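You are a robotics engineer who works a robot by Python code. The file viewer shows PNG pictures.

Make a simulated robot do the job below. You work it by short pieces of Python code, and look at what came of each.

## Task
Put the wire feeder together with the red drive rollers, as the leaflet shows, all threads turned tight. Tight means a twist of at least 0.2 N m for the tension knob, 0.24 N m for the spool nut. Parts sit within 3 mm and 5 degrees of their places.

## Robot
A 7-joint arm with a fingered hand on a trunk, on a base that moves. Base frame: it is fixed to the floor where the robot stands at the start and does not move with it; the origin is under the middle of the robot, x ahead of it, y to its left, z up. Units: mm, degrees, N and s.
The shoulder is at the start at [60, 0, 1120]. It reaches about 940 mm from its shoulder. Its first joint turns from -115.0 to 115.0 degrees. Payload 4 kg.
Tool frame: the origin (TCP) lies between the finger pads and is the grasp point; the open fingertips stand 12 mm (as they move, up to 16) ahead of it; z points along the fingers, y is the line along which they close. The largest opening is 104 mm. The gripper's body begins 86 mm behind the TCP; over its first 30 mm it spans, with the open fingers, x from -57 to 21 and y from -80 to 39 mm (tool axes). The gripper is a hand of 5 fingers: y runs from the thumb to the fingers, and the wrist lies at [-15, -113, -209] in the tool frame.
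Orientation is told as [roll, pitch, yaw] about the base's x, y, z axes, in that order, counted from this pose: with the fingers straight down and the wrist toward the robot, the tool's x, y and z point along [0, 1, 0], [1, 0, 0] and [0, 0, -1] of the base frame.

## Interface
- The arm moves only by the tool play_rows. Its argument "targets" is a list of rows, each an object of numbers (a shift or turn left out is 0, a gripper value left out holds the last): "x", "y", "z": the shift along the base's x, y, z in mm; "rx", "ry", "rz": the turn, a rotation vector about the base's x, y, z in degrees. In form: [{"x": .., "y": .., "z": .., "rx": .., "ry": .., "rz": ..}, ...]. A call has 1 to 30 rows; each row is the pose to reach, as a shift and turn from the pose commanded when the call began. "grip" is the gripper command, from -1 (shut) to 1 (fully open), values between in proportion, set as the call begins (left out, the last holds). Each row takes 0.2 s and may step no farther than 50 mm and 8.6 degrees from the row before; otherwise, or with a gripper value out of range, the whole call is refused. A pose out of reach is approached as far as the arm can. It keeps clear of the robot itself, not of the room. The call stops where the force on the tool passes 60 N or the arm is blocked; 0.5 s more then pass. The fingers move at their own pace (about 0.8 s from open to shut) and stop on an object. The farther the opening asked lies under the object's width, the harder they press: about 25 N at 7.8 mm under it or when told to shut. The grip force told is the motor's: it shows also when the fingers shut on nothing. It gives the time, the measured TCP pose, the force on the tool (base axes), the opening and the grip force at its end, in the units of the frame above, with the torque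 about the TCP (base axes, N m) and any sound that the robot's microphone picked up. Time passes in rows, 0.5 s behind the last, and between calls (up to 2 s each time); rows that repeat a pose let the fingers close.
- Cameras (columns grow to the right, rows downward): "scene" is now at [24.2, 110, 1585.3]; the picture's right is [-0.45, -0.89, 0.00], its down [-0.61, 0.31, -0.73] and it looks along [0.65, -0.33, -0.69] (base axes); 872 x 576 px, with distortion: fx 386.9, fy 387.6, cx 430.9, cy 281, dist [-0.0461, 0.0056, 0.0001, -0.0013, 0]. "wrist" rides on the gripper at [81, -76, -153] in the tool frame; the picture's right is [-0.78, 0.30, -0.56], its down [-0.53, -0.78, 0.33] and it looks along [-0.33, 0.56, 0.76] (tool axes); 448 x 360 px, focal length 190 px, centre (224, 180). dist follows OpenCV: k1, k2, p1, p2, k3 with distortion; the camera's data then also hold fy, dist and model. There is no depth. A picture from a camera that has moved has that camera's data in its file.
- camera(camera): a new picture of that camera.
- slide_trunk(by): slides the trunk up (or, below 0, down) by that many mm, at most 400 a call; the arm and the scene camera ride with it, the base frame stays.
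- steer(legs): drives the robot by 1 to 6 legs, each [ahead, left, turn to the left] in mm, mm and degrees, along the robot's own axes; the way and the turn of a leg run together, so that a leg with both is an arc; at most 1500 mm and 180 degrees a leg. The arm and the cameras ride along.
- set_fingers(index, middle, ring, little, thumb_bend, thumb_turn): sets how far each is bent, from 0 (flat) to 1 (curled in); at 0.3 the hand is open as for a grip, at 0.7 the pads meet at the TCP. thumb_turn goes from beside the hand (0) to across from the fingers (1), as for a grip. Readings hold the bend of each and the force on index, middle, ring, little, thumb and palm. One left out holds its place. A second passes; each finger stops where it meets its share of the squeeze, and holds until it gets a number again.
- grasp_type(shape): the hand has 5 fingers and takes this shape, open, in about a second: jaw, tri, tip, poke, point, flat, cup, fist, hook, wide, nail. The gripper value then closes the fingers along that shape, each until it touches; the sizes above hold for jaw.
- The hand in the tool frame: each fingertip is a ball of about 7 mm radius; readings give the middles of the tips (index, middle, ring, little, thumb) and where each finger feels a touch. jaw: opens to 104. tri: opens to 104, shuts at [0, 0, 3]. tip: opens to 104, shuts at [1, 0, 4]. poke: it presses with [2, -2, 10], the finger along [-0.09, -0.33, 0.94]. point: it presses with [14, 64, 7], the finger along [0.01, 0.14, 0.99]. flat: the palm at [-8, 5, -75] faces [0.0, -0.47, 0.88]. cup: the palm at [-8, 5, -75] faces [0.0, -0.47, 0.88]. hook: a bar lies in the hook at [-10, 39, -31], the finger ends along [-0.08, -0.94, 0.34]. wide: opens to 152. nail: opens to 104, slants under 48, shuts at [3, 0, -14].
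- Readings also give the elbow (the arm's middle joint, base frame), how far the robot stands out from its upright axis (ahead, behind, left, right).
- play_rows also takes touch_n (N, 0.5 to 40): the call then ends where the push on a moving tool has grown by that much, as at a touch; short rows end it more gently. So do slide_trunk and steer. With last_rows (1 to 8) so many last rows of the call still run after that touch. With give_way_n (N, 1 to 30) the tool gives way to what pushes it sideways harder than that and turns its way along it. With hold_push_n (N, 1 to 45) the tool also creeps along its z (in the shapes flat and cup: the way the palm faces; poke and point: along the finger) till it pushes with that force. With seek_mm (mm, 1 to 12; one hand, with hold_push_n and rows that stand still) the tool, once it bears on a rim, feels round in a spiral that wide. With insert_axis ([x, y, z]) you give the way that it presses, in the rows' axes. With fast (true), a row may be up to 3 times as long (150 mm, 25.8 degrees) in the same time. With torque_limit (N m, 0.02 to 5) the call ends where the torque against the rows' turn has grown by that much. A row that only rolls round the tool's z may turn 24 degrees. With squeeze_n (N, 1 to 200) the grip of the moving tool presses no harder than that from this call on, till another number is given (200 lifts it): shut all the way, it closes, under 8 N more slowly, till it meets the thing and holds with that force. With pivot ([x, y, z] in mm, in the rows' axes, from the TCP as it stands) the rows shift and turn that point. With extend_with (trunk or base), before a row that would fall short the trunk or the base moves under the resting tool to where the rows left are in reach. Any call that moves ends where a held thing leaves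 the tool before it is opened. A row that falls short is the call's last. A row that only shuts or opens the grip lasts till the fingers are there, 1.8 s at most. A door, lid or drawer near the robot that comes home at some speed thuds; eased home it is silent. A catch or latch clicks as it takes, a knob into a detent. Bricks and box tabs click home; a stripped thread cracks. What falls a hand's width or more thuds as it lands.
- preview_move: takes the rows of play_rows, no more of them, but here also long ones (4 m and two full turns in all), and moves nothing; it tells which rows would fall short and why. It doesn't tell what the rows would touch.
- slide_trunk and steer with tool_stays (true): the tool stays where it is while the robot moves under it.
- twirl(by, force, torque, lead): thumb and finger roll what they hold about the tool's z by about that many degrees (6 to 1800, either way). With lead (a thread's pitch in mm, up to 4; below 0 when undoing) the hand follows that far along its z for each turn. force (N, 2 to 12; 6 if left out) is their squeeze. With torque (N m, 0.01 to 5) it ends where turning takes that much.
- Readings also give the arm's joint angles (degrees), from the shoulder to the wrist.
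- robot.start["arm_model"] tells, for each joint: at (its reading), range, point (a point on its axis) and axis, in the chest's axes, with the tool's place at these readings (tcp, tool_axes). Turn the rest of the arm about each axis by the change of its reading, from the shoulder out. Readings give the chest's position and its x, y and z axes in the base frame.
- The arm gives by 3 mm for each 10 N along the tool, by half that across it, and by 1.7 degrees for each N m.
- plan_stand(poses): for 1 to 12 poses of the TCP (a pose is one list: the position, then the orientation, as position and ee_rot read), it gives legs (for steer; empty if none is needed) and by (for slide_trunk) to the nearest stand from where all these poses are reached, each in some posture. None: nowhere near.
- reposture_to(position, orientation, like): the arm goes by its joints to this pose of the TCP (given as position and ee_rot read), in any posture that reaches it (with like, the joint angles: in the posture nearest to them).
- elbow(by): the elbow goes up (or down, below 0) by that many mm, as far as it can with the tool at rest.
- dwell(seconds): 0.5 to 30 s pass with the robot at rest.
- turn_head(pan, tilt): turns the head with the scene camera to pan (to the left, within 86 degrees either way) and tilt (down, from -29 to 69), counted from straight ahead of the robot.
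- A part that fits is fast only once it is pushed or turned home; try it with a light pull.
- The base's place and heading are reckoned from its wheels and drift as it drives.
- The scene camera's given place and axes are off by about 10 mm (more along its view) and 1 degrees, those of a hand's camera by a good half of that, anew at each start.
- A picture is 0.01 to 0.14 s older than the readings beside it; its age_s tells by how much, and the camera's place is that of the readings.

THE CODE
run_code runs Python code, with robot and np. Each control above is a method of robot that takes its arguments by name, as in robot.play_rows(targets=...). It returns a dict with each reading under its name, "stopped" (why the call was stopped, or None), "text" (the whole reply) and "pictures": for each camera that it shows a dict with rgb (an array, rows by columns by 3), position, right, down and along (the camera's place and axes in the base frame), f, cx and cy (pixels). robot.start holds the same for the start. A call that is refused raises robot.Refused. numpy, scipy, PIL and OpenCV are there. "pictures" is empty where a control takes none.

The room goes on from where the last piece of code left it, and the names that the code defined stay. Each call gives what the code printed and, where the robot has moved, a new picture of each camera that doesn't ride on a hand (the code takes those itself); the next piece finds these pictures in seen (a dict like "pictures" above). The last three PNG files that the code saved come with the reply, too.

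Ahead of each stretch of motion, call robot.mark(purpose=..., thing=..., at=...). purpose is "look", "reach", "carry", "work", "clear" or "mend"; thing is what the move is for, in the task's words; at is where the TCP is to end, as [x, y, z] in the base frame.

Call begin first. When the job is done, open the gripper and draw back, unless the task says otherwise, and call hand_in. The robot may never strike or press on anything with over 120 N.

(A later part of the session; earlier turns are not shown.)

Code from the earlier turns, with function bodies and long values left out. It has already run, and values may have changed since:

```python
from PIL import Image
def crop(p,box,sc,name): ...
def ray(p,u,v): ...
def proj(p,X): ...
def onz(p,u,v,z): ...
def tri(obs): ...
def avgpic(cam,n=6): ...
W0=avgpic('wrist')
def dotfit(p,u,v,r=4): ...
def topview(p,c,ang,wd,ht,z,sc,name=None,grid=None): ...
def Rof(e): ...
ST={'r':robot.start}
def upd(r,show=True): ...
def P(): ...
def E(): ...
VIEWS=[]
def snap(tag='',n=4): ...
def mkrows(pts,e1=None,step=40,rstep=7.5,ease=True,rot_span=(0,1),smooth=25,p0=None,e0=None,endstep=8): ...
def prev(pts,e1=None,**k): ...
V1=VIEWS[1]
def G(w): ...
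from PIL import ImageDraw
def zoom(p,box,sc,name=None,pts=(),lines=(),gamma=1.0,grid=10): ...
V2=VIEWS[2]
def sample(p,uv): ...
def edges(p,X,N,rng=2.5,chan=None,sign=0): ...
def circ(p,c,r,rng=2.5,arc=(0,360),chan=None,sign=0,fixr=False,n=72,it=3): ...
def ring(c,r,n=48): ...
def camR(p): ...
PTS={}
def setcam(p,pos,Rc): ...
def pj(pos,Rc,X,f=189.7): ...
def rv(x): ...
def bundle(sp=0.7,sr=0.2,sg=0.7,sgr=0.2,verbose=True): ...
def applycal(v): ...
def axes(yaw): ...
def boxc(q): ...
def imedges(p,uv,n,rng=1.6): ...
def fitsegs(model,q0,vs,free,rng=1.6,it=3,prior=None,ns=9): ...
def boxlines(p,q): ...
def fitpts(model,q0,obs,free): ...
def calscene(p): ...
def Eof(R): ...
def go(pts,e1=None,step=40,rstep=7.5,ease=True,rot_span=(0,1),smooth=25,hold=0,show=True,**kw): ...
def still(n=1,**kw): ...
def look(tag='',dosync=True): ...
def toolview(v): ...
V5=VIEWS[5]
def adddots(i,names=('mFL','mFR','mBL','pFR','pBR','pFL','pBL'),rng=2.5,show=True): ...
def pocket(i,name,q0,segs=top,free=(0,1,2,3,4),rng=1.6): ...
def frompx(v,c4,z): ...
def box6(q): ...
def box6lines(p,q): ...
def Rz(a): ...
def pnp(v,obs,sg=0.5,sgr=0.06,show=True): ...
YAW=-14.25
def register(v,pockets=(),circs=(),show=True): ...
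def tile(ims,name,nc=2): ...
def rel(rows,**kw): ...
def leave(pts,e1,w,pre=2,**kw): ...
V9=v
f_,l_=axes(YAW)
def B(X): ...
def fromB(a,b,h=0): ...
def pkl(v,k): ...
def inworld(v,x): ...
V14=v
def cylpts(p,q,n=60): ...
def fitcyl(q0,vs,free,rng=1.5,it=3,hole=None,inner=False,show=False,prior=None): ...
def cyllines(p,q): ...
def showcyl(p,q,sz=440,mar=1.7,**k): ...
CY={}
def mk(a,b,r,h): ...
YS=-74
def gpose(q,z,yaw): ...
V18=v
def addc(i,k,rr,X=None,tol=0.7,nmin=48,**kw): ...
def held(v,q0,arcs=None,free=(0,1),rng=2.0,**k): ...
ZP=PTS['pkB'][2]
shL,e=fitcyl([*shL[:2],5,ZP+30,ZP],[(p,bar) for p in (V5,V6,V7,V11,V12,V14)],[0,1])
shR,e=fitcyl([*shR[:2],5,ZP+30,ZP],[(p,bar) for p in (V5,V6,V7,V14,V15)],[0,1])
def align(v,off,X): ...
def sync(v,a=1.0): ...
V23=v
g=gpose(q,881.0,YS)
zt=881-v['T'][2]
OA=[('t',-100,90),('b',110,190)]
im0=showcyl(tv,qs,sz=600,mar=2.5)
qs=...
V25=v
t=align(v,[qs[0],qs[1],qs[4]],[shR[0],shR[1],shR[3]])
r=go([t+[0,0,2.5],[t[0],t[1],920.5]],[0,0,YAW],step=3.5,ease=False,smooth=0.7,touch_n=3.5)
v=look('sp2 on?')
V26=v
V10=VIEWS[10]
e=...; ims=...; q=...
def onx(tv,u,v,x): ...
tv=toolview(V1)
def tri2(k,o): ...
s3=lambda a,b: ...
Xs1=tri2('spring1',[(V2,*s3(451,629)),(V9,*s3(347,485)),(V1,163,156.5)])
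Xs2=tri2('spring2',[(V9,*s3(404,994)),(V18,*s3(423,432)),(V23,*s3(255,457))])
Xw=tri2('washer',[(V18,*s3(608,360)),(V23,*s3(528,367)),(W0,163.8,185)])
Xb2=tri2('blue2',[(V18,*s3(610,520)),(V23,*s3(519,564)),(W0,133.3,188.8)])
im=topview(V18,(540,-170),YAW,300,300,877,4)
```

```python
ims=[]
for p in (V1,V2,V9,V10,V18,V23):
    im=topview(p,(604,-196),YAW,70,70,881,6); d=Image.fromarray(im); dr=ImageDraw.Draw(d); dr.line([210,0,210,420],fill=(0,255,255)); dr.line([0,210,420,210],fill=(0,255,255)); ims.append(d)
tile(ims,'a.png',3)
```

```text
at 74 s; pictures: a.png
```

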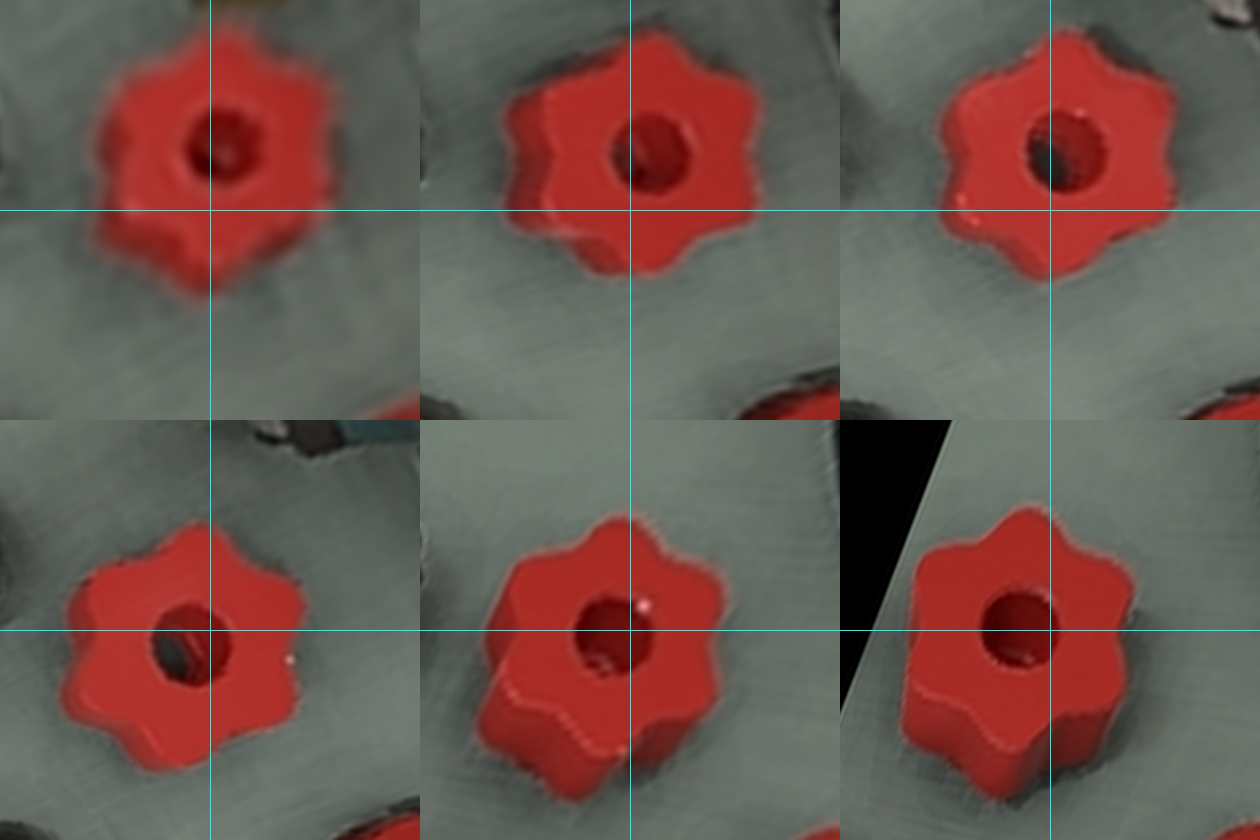

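```python
Xn=tri2('nut',[(V10,*proj(V10,np.array([604,-196,881])+f_*(210-225)/6+l_*(210-191)/6)[0]),(V18,*s3(321,285)),(V23,*s3(126,273))])
def handpts(w):
    a=w/2+7
    ch=[[((a,0,-3.7),7),((np.interp(w,[10,40,104],[21,33.5,60.5]),1,np.interp(w,[10,40,104],[8,9,7])),8.5),((np.interp(w,[10,40,104],[42,48,55]),3,26),9.5),((36,8,75),12)],
        [((-a,0,-3),8),((-a-7,0,10),10),((-39-(w-40)*0.25,0,43),13),((-20,0,83),20)],
        [((-4,-9,47),7),((8,-9,25),8),((36,-9,33),9),((33,-9,75),11)],[((5,-25,33),8),((33,-25,41),9)],[((2,-37,42),8),((28,-42,50),9)]]
    out=[]
    for nm,c in zip(['index','thumb','middle','ring','little'],ch):
        for (p0,r0),(p1,r1) in zip(c[:-1],c[1:]):
            for t in np.linspace(0,1,6): out.append((nm,np.array(p0)*(1-t)+np.array(p1)*t,r0*(1-t)+r1*t))
    return out
def armcyl(h1,h2,zt):
    d=(h2-h1); d[2]=0; d/=np.linalg.norm(d); return [(*(h1+d*s)[:2],13.5,zt) for s in np.arange(2,70,8)]+[(*(h1+d*61)[:2],5,zt+14)]
OB={'red1':[(*CY['red1'][:2],18,877)],'red2':[(*CY['red2'][:2],18,877)],'grey1':[(*CY['grey1'][:2],18,877)],'grey2':[(*CY['grey2'][:2],18,877)],
'blue1':[(*PTS['blue1'][:2],18,877)],'blue2':[(*Xb2[:2],18,877)],'nut':[(*Xn[:2],21,884)],'spr1':[(*Xs1[:2],7.5,889)],'spr2':[(*Xs2[:2],7.5,889)],'washer':[(*Xw[:2],24,878)],
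'k1':[(*PTS['k1h'][:2],15,885)],'k2':[(*PTS['k2h'][:2],15,885)],'cap1':[(*PTS['cap1'][:2],11,880)],'cap2':[(*PTS['cap2'][:2],11,880)],'spool':[(*PTS['spoolY'][:2],50,911)],
'arm1':armcyl(PTS['a1h1'].copy(),PTS['a1h2'].copy(),881),'arm2':armcyl(PTS['a2h1'].copy(),PTS['a2h2'].copy(),881)}
ribs=[]
for uv in [(420,730),(339,873)]:
    c=onz(V2,*s3(*uv),873); ribs+=[(*(c+l_*s)[:2],4.5,873.5) for s in (-7,0,7)]
OB['ribs']=ribs
OB['plate']=[(*fromB(a,-95)[:2],10,ZP) for a in np.arange(-45,90,8)]
for nm,b0,hw in [('gW',83,12),('gB',0,9),('gG',-81,10)]:
    OB[nm]=[(*fromB(0,b0+s)[:2],10.5 if nm!='gG' else 13,ZP+21.5) for s in (-hw+7,0,hw-7)]+[(*fromB(0,b0+s*(hw+5))[:2],4,ZP+17) for s in (-1,1)]
for s,b in (('L',40),('R',-40)):
    OB['sh'+s]=[(*fromB(-18.3,b)[:2],5,ZP+30)]; OB['st'+s]=[(*fromB(57,b)[:2],3.2,ZP+38.5)]; OB['pv'+s]=[(*fromB(79,b)[:2],3.2,ZP+16)]
def clear(g,yaw,w,skip=(),n=4,R=None):
    R=Rz(yaw) if R is None else R; res={}
    for nm,p,r in handpts(w):
        X=np.array(g)+R@p
        for k,cs in OB.items():
            if k in skip: continue
            for (x,y,rr,zt) in cs:
                dh=max(0,np.hypot(X[0]-x,X[1]-y)-rr); dv=max(0,X[2]-zt); d=np.hypot(dh,dv)-r
                if d<res.get(k,(99,))[0]: res[k]=(round(float(d),1),nm)
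    return sorted([(v[0],k,v[1]) for k,v in res.items()])[:n]
for k in ('red1','red2'):
    for y in (-30,-14,-5,5): print(k,y,clear(gpose(CY[k],877,y),y,50,[k]))
print(clear([*shR[:2],ZP+19],YAW,46,['shR']))
```

```text
nut [ 601.6 -189.6  886.2] [0.5, 0.5, 0.5]
red1 -30 [(16.9, 'blue1', 'index'), (17.3, 'arm1', 'index'), (26.6, 'plate', 'thumb'), (28.4, 'grey1', 'ring')]
red1 -14 [(14.6, 'arm1', 'index'), (25.7, 'blue1', 'index'), (30.2, 'grey1', 'ring'), (36.0, 'plate', 'index')]
red1 -5 [(15.8, 'arm1', 'index'), (25.4, 'grey1', 'thumb'), (28.9, 'plate', 'index'), (31.1, 'blue1', 'index')]
red1 5 [(19.1, 'arm1', 'index'), (19.2, 'grey1', 'thumb'), (21.5, 'plate', 'index'), (34.5, 'blue1', 'ring')]
red2 -30 [(4.9, 'spool', 'index'), (15.2, 'blue2', 'thumb'), (21.6, 'spr2', 'thumb'), (25.2, 'nut', 'index')]
red2 -14 [(9.3, 'blue2', 'thumb'), (11.0, 'spool', 'ring'), (14.5, 'nut', 'index'), (26.0, 'washer', 'ring')]
red2 -5 [(8.3, 'blue2', 'thumb'), (8.8, 'nut', 'index'), (10.4, 'spool', 'ring'), (26.8, 'washer', 'ring')]
red2 5 [(3.1, 'nut', 'index'), (9.2, 'blue2', 'thumb'), (9.8, 'spool', 'little'), (22.6, 'washer', 'thumb')]
[(14.9, 'stR', 'index'), (17.3, 'gG', 'index'), (17.7, 'gB', 'index'), (39.6, 'plate', 'thumb')]
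at 74 s; pictures: none, as the robot has not moved
```

```python
OB['nut']=[(*Xn[:2],21,886.5)]
sync(V26,0.6); p=ST['C']
g=gpose(CY['red1'],877,YAW)
robot.mark(purpose='reach',thing='red drive roller',at=list(g))
r=leave([[p[0],p[1],972],g+[0,8,88],g+[0,0,20]],[0,0,YAW],52,step=32)
v=look('hover red1'); register(v,circs=[('a1h1',3.3),('a1h2',3.3),('cap1',10.8)])
q,e=fitcyl([*CY['red1'][:2],17.7,876.8,865.3],[(v,[('t',-60,60),('b',110,190)])],[0,1]); print(q,e,CY['red1'])
zoom(v,(0,0,448,360),3,'a.png',grid=0)
showcyl(v,q,sz=700,mar=2).save('b.png')
```

```text
t 77.4 pos [528.0, -31.9, 896.2] rot [0.1, 0.3, -14.0] F [0.2, 0.0, -0.4] T [0.01, 0.01, 0.01] w 52.6 gf 0.1 ff [0.1, 0.0, 0.0, 0.1, 0.0, 0.1] stop None
   >> joints allow a turn about the tool's z of: [200.0, -220.0]
view 27 hover red1 T [527.84 -32.28 896.54] E [  0.2    0.26 -13.95] cmd [528.57 -32.04 897.  ] [  0.     0.   -14.25] read-cam [ 0.31  0.76 -0.68] tips [[-0.6, 32.5, 3.9], [-0.4, -33.9, 3.1]]
  using ['mFL', 'pFR', 'pBR', 'a1h1', 'a1h2']
  pnp T [527.65 -32.33 896.07] E [  0.28   0.25 -13.92] T-cmd [-0.92 -0.29 -0.93] res [-0.0, -0.1, 0.0, 0.0, -0.1, 0.1, -0.1, 0.1, 0.0, 0.1]
[529.  -32.3  17.7 876.8 865.3] 0.1 [529.3 -32.2  17.5 876.8 865.3   5.8]
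at 77 s; pictures: scene, a.png, b.png
```

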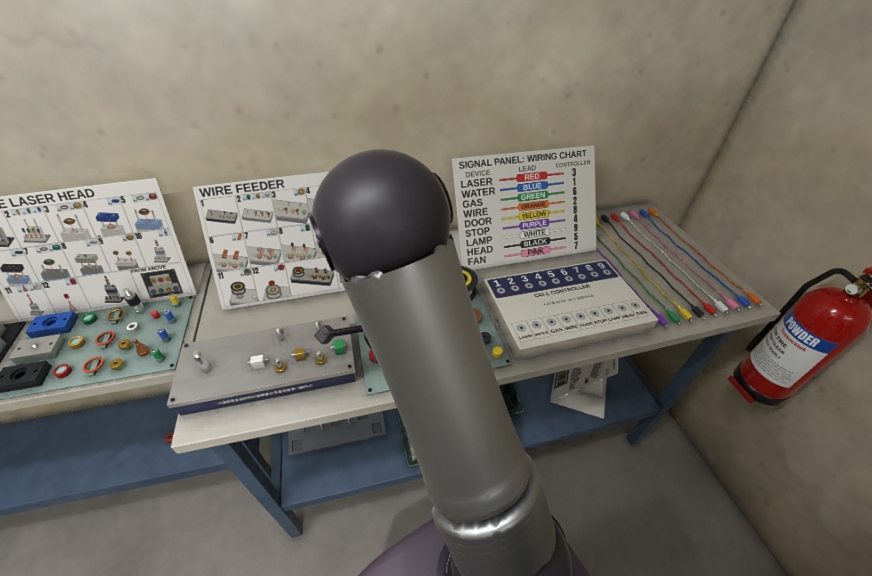

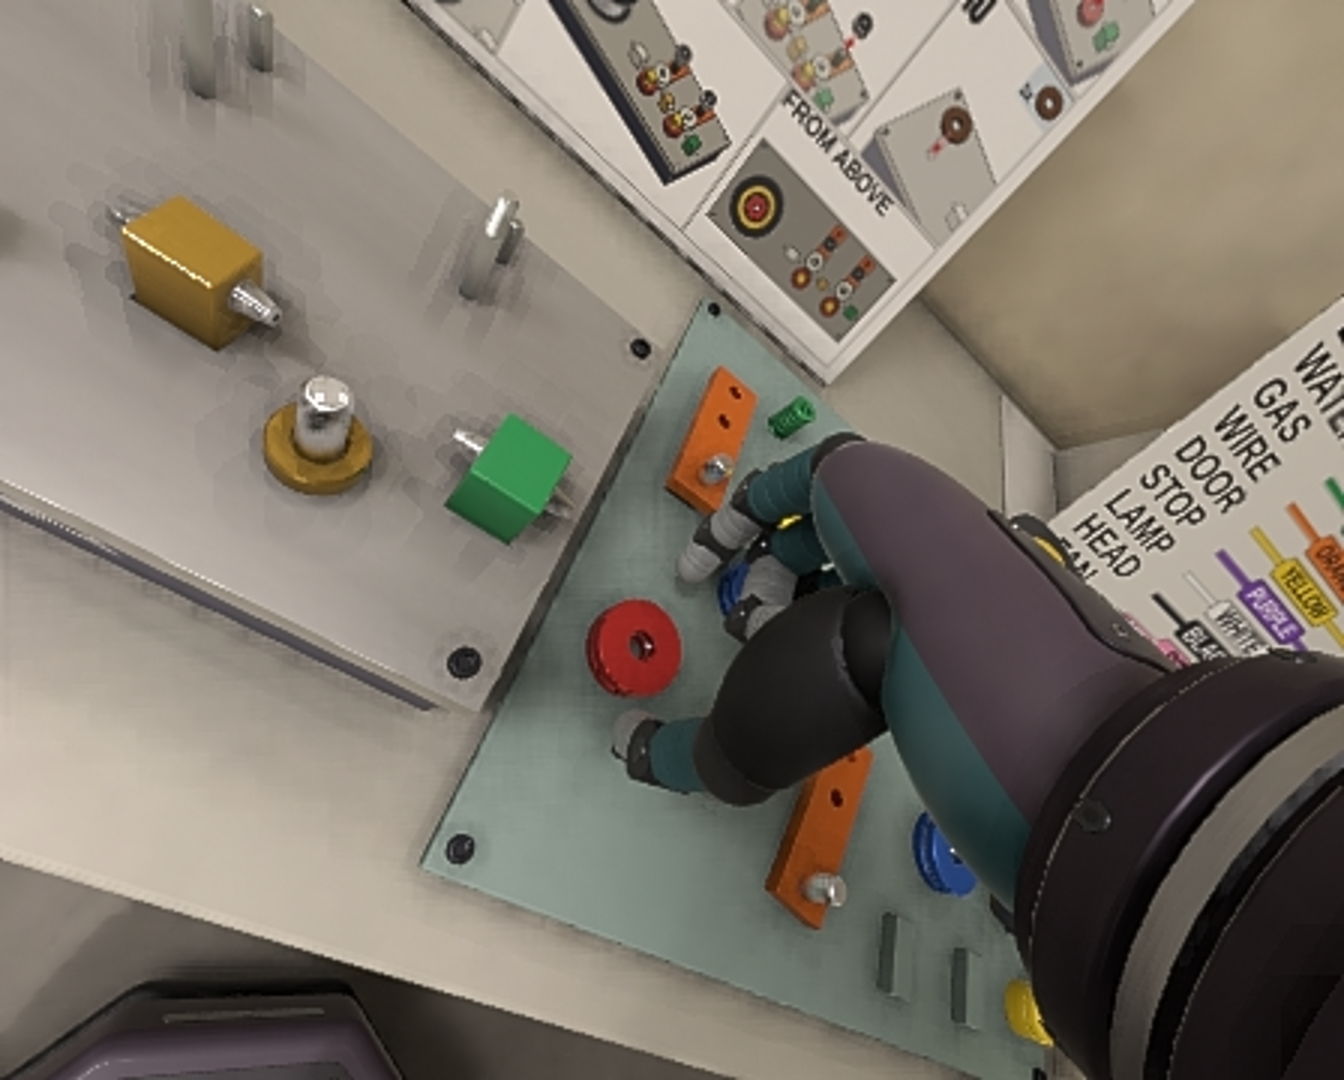

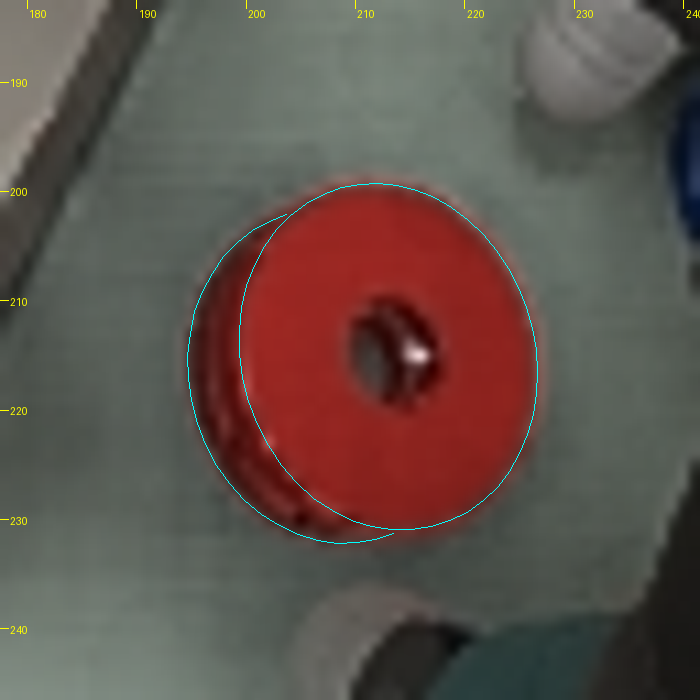

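```python
V27=v
def grab(v,q,z,yaw,sq,a=0.5,step=8,up=8):
    sync(v,a); g=gpose(q,z,yaw)
    go([g+[0,0,up],g],[0,0,yaw],step=step)
    return still(1,grip=-1,squeeze_n=sq)
def carry(X,off,yaw,zs=965,gap=6,via=None,**kw):
    tgt=np.array(X[:3],float)-Rz(yaw)@np.array(off); p=ST['C']
    d=p[:2]-tgt[:2]; d=d/np.linalg.norm(d)*min(70,np.linalg.norm(d)*0.45)
    top=max(zs,tgt[2]+gap+26)
    pts=[[p[0],p[1],zs],[tgt[0]+d[0],tgt[1]+d[1],top+10],[tgt[0],tgt[1],tgt[2]+gap+22],tgt+[0,0,gap]]
    return go(pts,[0,0,yaw],rot_span=(0.14,0.85),**kw)
r=grab(v,q,877,YAW,14)
v=look('red1 held'); register(v,circs=[('a1h1',3.3),('a1h2',3.3)]); tv=toolview(v); zt=876.8-v['T'][2]
RA=[('t',-100,80),('b',110,185)]
qs=held(v,[1,0,17.7,zt,zt-11.6],RA)
im0=showcyl(tv,qs,sz=600,mar=1.8)
if r['width']>25:
    robot.mark(purpose='carry',thing='red drive roller',at=[shL[0],shL[1],ZP+19])
    r=carry([shL[0],shL[1],shL[3]],[qs[0],qs[1],qs[4]],YAW,zs=975)
    v=look('red1 over shaft'); register(v)
    qs=held(v,qs,RA)
    tv=toolview(v); print('ring-shaft',inworld(v,[qs[0],qs[1],qs[4]])-[shL[0],shL[1],shL[3]])
    tile([im0,zoom(v,(190,185,250,240),11,lines=cyllines(tv,qs)+cyllines(v,shL))],'b.png')
else: im0.save('b.png')
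```

```text
t 79.3 pos [529.0, -31.9, 877.3] rot [-0.1, -0.2, -14.0] F [0.7, 0.6, 3.3] T [-0.03, -0.05, 0.01] w 52.4 gf 0.1 ff [2.6, 0.0, 0.0, 0.0, 0.7, 0.0] stop None
   >> touch: [[3.3, 35.5, 11.1], -, -, -, [3.5, -38.2, 11.9]] | joints allow a turn about the tool's z of: [200.0, -220.0]
t 80.1 pos [529.2, -31.8, 877.7] rot [0.0, -0.3, -14.0] F [1.6, -0.5, 4.4] T [0.03, -0.08, -0.03] w 40.4 gf 0.0 ff [3.4, 0.1, 0.0, 0.0, 1.0, 0.0] stop None
   >> mean force: [0.32, -0.24, 4.14] | touch: [[2.5, 29.2, 12.2], -, -, -, [4.1, -30.9, 12.3]] | joints allow a turn about the tool's z of: [200.0, -220.0]
view 28 red1 held T [529.09 -31.35 877.14] E [  0.03  -0.32 -14.01] cmd [528.27 -32.06 877.  ] [  0.     0.   -14.25] read-cam [ 0.22 -0.9   1.12] tips [[-0.3, 27.4, 3.8], [-0.5, -27.9, 2.9]]
  using ['mFL', 'pFR', 'a1h1', 'a1h2']
  pnp T [528.5  -31.42 876.82] E [  0.04  -0.33 -14.01] T-cmd [ 0.23  0.64 -0.18] res [0.0, 0.0, 0.1, 0.1, -0.0, -0.0, 0.0, -0.0]
  in hand [  0.3  -0.8  17.7  -0.  -11.6] 0.22
t 83.0 pos [559.2, 161.3, 955.2] rot [-0.2, 0.1, -13.9] F [0.4, -0.7, 0.4] T [0.0, 0.01, -0.01] w 0.0 gf 13.3 ff [0.1, 0.0, 0.1, 0.1, 0.0, 0.1] stop None
   >> joints allow a turn about the tool's z of: [160.0, -230.0]
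view 29 red1 over shaft T [558.84 162.01 955.01] E [ -0.23   0.   -14.01] cmd [561.19 161.73 956.46] [  0.     0.   -14.25] read-cam [ 0.72 -1.42  0.38] tips [[1.5, 3.1, 4.2], [-0.9, -5.3, 4.0]]
  using ['mFL', 'pBL']
  pnp T [558.91 162.59 954.19] E [ -0.25  -0.06 -14.03] T-cmd [-2.28  0.86 -2.28] res [-0.1, -0.3, -0.1, 0.2]
  in hand [ -2.3  -0.9  17.7  -0.  -11.6] 0.52
ring-shaft [-4.8  1.3  3.7]
at 83 s; pictures: scene, b.png
```

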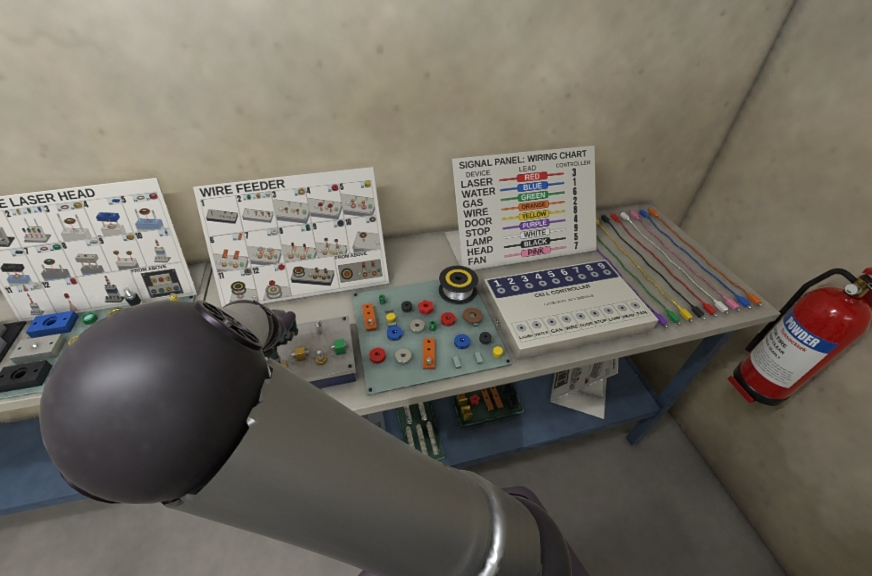

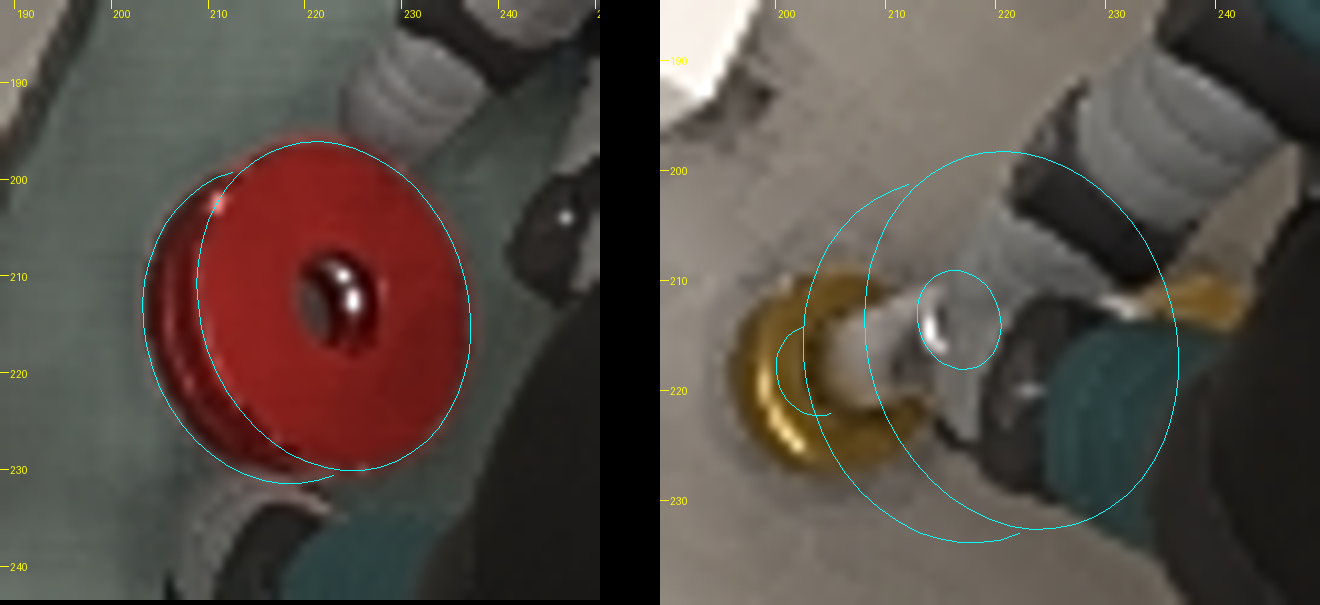

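```python
sync(v,0.5); p=ST['C']
g=gpose(CY['red1'],878.3,YAW)
robot.mark(purpose='mend',thing='red drive roller',at=list(g))
r=go([[p[0]-5,p[1]-30,982],g+[0,8,88],g+[0,0,20]],[0,0,YAW],grip=G(50),step=35)
v=look('hover red1 again'); register(v,circs=[('a1h1',3.3),('a1h2',3.3),('cap1',10.8)])
q,e=fitcyl([*CY['red1'][:2],17.7,876.8,865.3],[(v,[('t',-60,60),('b',110,190)])],[0,1],rng=2.5); print(q,e,CY['red1'])
showcyl(v,q,sz=700,mar=2).save('b.png')
```

```text
t 85.5 pos [530.9, -31.6, 899.0] rot [-0.2, 0.0, -13.9] F [0.5, 0.7, 0.6] T [-0.04, -0.02, -0.01] w 50.7 gf 0.1 ff [0.1, 0.1, 0.0, 0.1, 0.0, 0.0] stop None
   >> joints allow a turn about the tool's z of: [200.0, -220.0]
view 30 hover red1 again T [530.77 -31.63 898.55] E [ -0.19  -0.03 -13.97] cmd [528.57 -32.04 898.3 ] [  0.     0.   -14.25] read-cam [0.25 0.06 0.9 ] tips [[0.5, 32.3, 4.5], [0.0, -32.9, 3.0]]
  using ['mFL', 'pFR', 'pBR', 'a1h1', 'a1h2']
  pnp T [529.66 -31.94 898.1 ] E [ -0.19  -0.02 -14.02] T-cmd [ 1.09  0.1  -0.2 ] res [-0.1, 0.0, 0.0, 0.2, 0.1, 0.2, -0.1, -0.1, 0.1, -0.1]
[527.6 -31.9  17.7 876.8 865.3] 0.12 [529.3 -32.2  17.5 876.8 865.3   5.8]
at 86 s; pictures: scene, b.png
```

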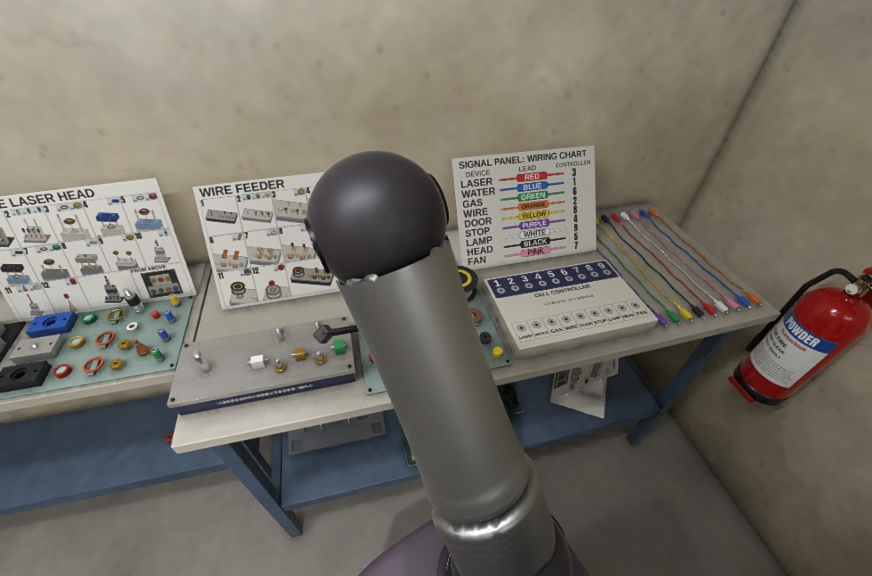

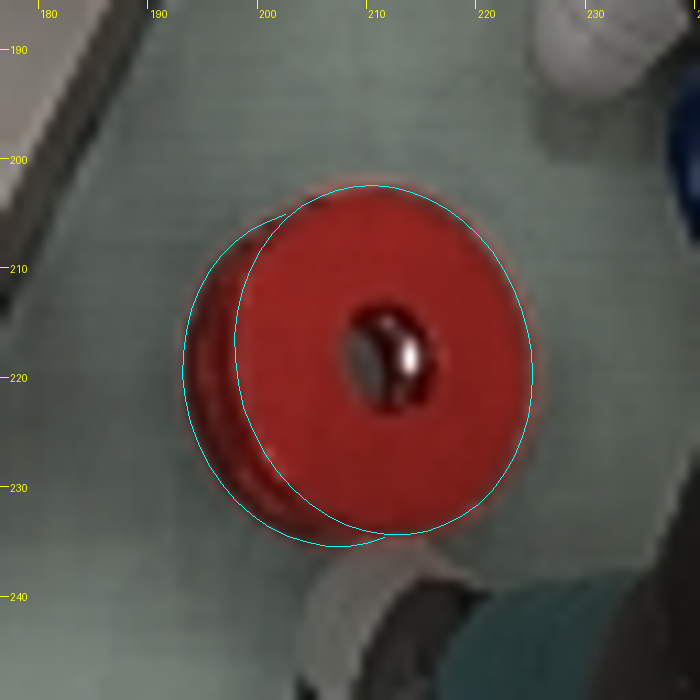

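```python
def shut(sq,n=1):
    r=still(n,grip=-1,squeeze_n=sq)
    for k in range(2):
        if r['gripper_force']>0.6*sq: break
        r=still(4,grip=-1,squeeze_n=sq)
    return r
def holding(r,wmin,f=4): return r['width']>wmin and r['finger forces'][0]>f and r['finger forces'][4]>f
def grab(v,q,z,yaw,sq,a=0.5,step=8,up=8):
    sync(v,a); g=gpose(q,z,yaw)
    go([g+[0,0,up],g],[0,0,yaw],step=step)
    return shut(sq)
robot.mark(purpose='reach',thing='red drive roller',at=list(gpose(q,878.3,YAW)))
r=grab(v,q,878.3,YAW,14)
v=look('red1 held'); register(v,circs=[('a1h1',3.3),('a1h2',3.3)]); tv=toolview(v); zt=876.8-v['T'][2]
qs=held(v,[1,0,17.7,zt,zt-11.6],RA)
im0=showcyl(tv,qs,sz=600,mar=1.8)
if holding(r,25):
    robot.mark(purpose='carry',thing='red drive roller',at=[shL[0],shL[1],ZP+19])
    r=carry([shL[0],shL[1],shL[3]],[qs[0],qs[1],qs[4]],YAW,zs=975)
    v=look('red1 over shaft'); register(v)
    qs=held(v,qs,RA)
    tv=toolview(v); print('ring-shaft',inworld(v,[qs[0],qs[1],qs[4]])-[shL[0],shL[1],shL[3]])
    tile([im0,zoom(v,(190,185,250,240),11,lines=cyllines(tv,qs)+cyllines(v,shL))],'b.png')
else: im0.save('b.png')
```

```text
t 86.7 pos [527.9, -32.1, 880.2] rot [-0.1, 0.1, -14.5] F [0.2, -0.4, 0.3] T [-0.04, 0.02, 0.01] w 50.7 gf 0.1 ff [0.0, 0.0, 0.0, 0.0, 0.1, 0.0] stop None
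   >> joints allow a turn about the tool's z of: [200.0, -220.0]
t 88.6 pos [527.7, -32.0, 879.7] rot [-0.1, 0.1, -14.5] F [0.8, -0.3, -0.9] T [0.0, 0.01, -0.01] w 29.6 gf 13.9 ff [12.5, 0.0, 0.0, 0.0, 12.4, 0.1] stop None
   >> mean force: [0.0, 0.1, 0.23] | touch: [[-0.6, 17.3, 4.4], -, -, -, [0.5, -17.2, 3.6]] | joints allow a turn about the tool's z of: [200.0, -220.0]
view 31 red1 held T [527.56 -32.45 879.21] E [ -0.14   0.06 -14.51] cmd [526.87 -31.74 878.3 ] [  0.     0.   -14.25] read-cam [0.27 0.89 0.98] tips [[0.3, 21.7, 3.9], [-0.2, -22.5, 3.8]]
  using ['mFL', 'pFR', 'a1h1', 'a1h2']
  pnp T [527.3  -32.05 878.35] E [ -0.14   0.04 -14.5 ] T-cmd [ 0.43 -0.31  0.05] res [-0.0, -0.1, -0.1, 0.2, -0.1, -0.0, -0.1, -0.0]
  in hand [  0.1  -0.2  17.7  -1.5 -13.1] 0.2
t 92.1 pos [564.1, 161.2, 960.2] rot [0.0, 0.0, -14.5] F [-0.4, 0.2, -1.1] T [0.03, 0.0, -0.01] w 29.5 gf 14.5 ff [13.4, 0.0, 0.0, 0.0, 13.4, 0.1] stop None
   >> touch: [[-0.5, 17.1, 4.3], -, -, -, [-0.3, -18.1, 2.9]] | joints allow a turn about the tool's z of: [150.0, -220.0]
view 32 red1 over shaft T [563.51 161.06 959.69] E [  0.03  -0.01 -14.52] cmd [561.31 161.09 957.99] [  0.     0.   -14.25] read-cam [1.18 0.29 1.03] tips [[0.3, 21.7, 3.9], [-0.8, -24.1, 3.0]]
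  using ['mFL', 'pFR', 'pBL']
  pnp T [562.99 161.04 958.79] E [  0.03  -0.   -14.48] T-cmd [ 1.69 -0.05  0.8 ] res [0.0, -0.1, 0.0, -0.1, -0.2, 0.3]
  in hand [  0.1  -1.1  17.7  -1.5 -13.1] 0.2
ring-shaft [ 1.5 -0.9  6.8]
at 92 s; pictures: scene, b.png
```

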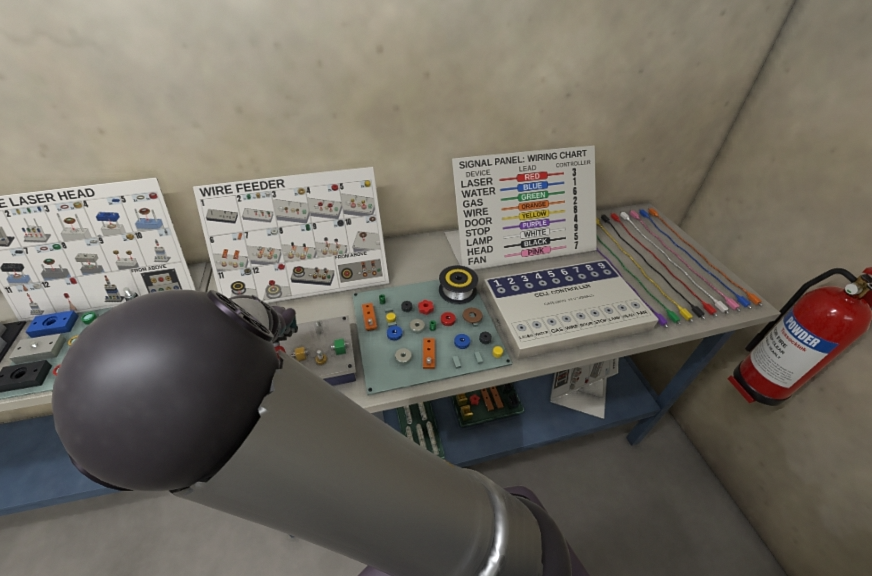

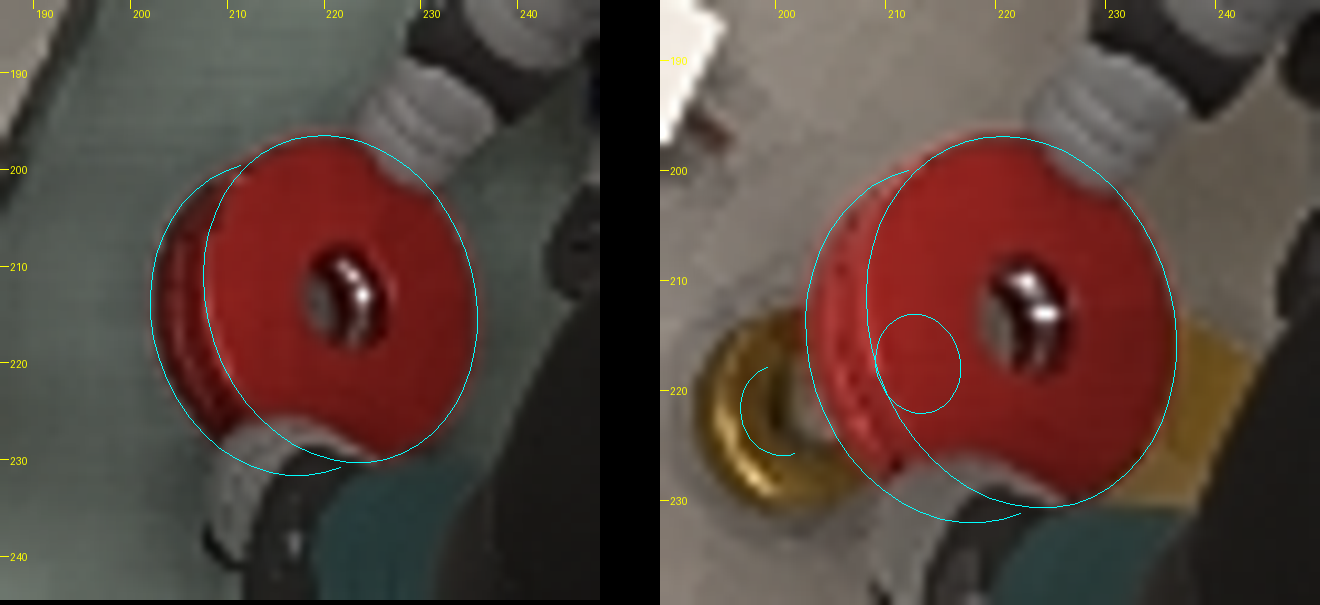

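```python
def seat(v,off,X,zend,e1=None,a=0.6,touch=4,step=3.5,first=3):
    t=align(v,off,X); sync(v,a); e1=[0,0,ST['CE'][2]] if e1 is None else e1
    return go([t+[0,0,first],[t[0],t[1],zend]],e1,step=step,ease=False,smooth=0.7,touch_n=touch,rot_span=(0,0.15))
qs[:2]=[0.3,-0.8]
robot.mark(purpose='work',thing='red drive roller',at=[shL[0],shL[1],ZP+7-qs[4]])
r=seat(v,[qs[0],qs[1],qs[4]],[shL[0],shL[1],shL[3]],ZP+7-qs[4]-4,[0,0,YAW],touch=5)
v=look('red1 on?'); register(v); tv=toolview(v)
print('bottom above plate',inworld(v,[qs[0],qs[1],qs[4]])[2]-ZP)
tile([zoom(v,(190,185,250,240),11),zoom(v,(190,185,250,240),11,lines=cyllines(tv,qs)+cyllines(v,shL))],'b.png')
```

```text
t 94.8 pos [561.5, 162.1, 930.9] rot [0.0, 0.0, -14.5] F [0.1, -0.2, 3.2] T [-0.01, -0.02, -0.01] w 29.4 gf 14.3 ff [13.2, 0.0, 0.1, 0.0, 13.8, 0.1] stop stopped in row 10: the force on the tool changed by as much as was asked; the commanded pose now lies on the row's line, as far along as the tool got
   >> touch: [[-0.4, 16.5, 4.4], -, -, -, [-0.9, -18.3, 3.0]] | joints allow a turn about the tool's z of: [160.0, -230.0] | stopped in row 10: the force on the tool changed by as much as was asked; the commanded pose now lies on the row's line, as far along as the tool got
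view 33 red1 on? T [561.39 161.9  930.8 ] E [  0.02  -0.02 -14.49] cmd [561.5 162.1 930.9] [  0.    0.  -14.5] read-cam [0.23 0.39 0.21] tips [[0.3, 21.7, 3.9], [-0.8, -24.1, 3.0]]
  using ['mFL', 'pBL']
  pnp T [560.82 161.85 929.9 ] E [  0.02   0.01 -14.46] T-cmd [-0.68 -0.25 -1.  ] res [-0.0, -0.1, -0.2, 0.3]
bottom above plate 7.909082410227825
at 95 s; pictures: scene, b.png
```

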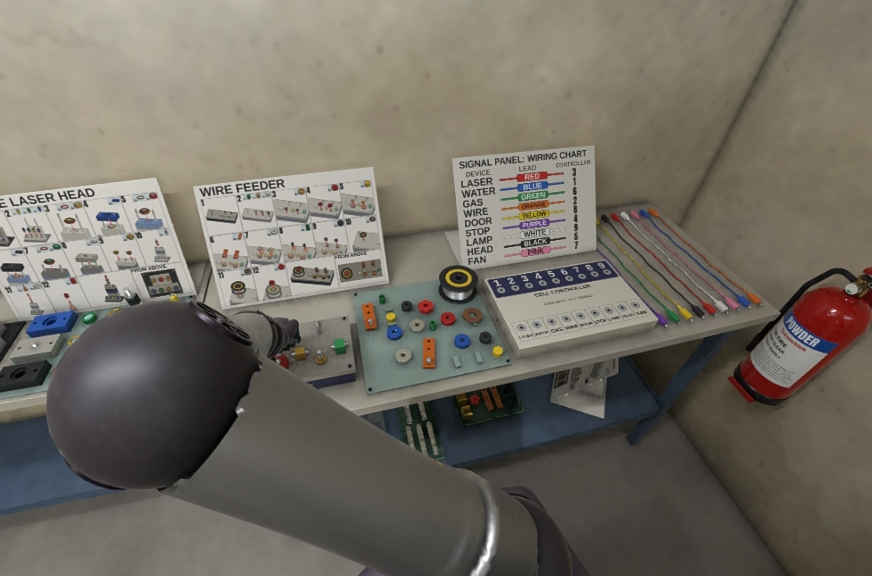

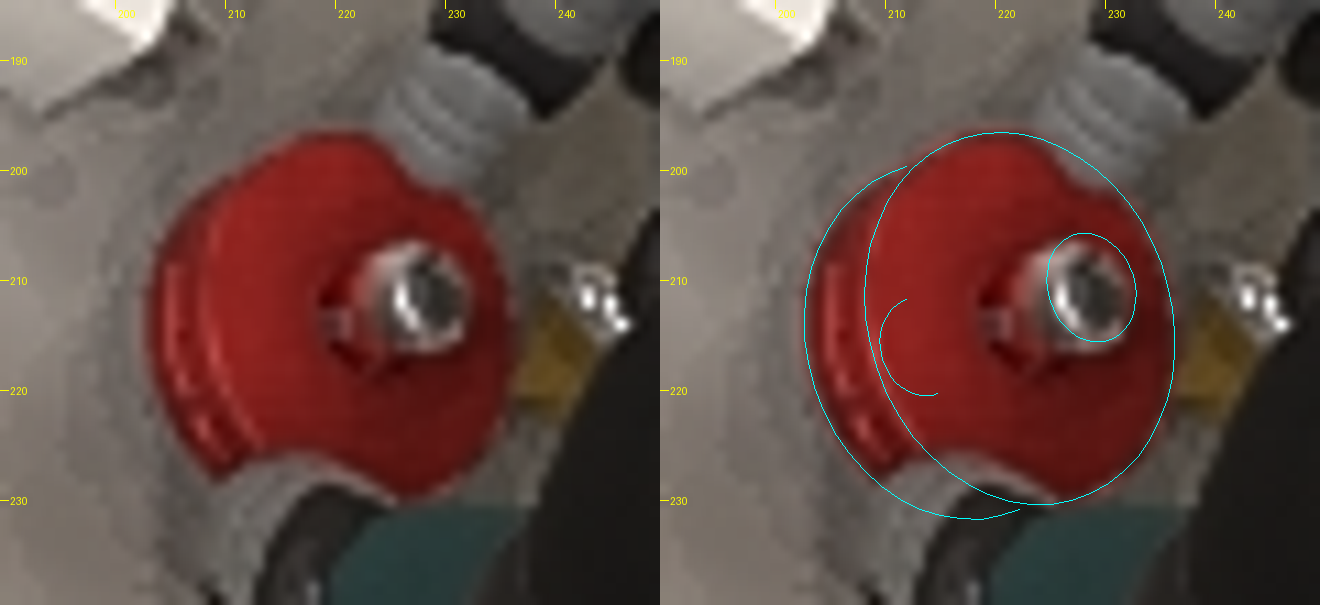

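```python
sync(v,0.7); p=ST['C']; OB.pop('red1')
g=gpose(CY['red2'],878.3,YAW); print(clear(g,YAW,49,['red2']))
robot.mark(purpose='reach',thing='red drive roller',at=list(g))
r=leave([[p[0],p[1],980],g+[0,35,92],g+[0,0,22]],[0,0,YAW],49,step=40)
v=look('hover red2'); register(v,circs=[('grey1',17.6),('grey2',17.6),('a2h1',3.5),('a2h2',3.5),('k1h',3.3),('cap1',10.8)])
RB=[('t',-60,60),('b',110,190)]
q,e=fitcyl([*CY['red2'][:2],17.7,876.8,865.3],[(v,RB)],[0,1],rng=2.2); print(q,e,CY['red2'])
zoom(v,(0,0,448,360),3,'a.png',grid=0)
showcyl(v,q,sz=700,mar=2).save('b.png')
```

```text
[(10.5, 'blue2', 'thumb'), (11.5, 'spool', 'ring'), (14.5, 'nut', 'index'), (27.2, 'washer', 'ring')]
t 100.5 pos [546.7, -222.5, 900.2] rot [-0.1, 0.1, -14.0] F [0.1, 0.0, 0.6] T [-0.02, 0.03, 0.01] w 49.8 gf 0.2 ff [0.1, 0.1, 0.0, 0.0, 0.1, 0.1] stop None
   >> joints allow a turn about the tool's z of: [200.0, -190.0]
view 34 hover red2 T [ 545.69 -221.79  899.74] E [ -0.01   0.03 -13.99] cmd [ 546.67 -221.95  900.3 ] [  0.     0.   -14.25] read-cam [ 2.02 -1.42  0.93] tips [[1.0, 32.3, 3.8], [0.2, -33.3, 2.4]]
  using ['grey2', 'a2h1', 'a2h2', 'k1h', 'cap1']
  pnp T [ 545.68 -221.9   899.4 ] E [  0.03  -0.06 -14.03] T-cmd [-0.99  0.05 -0.9 ] res [0.2, -0.1, -0.8, -0.5, -0.9, -0.4, 0.2, 0.1, 0.2, 0.2]
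[ 547.4 -222.9   17.7  876.8  865.3] 0.09 [ 547.4 -222.1   18.2  876.7  868.5    4.7]
at 100 s; pictures: scene, a.png, b.png
```

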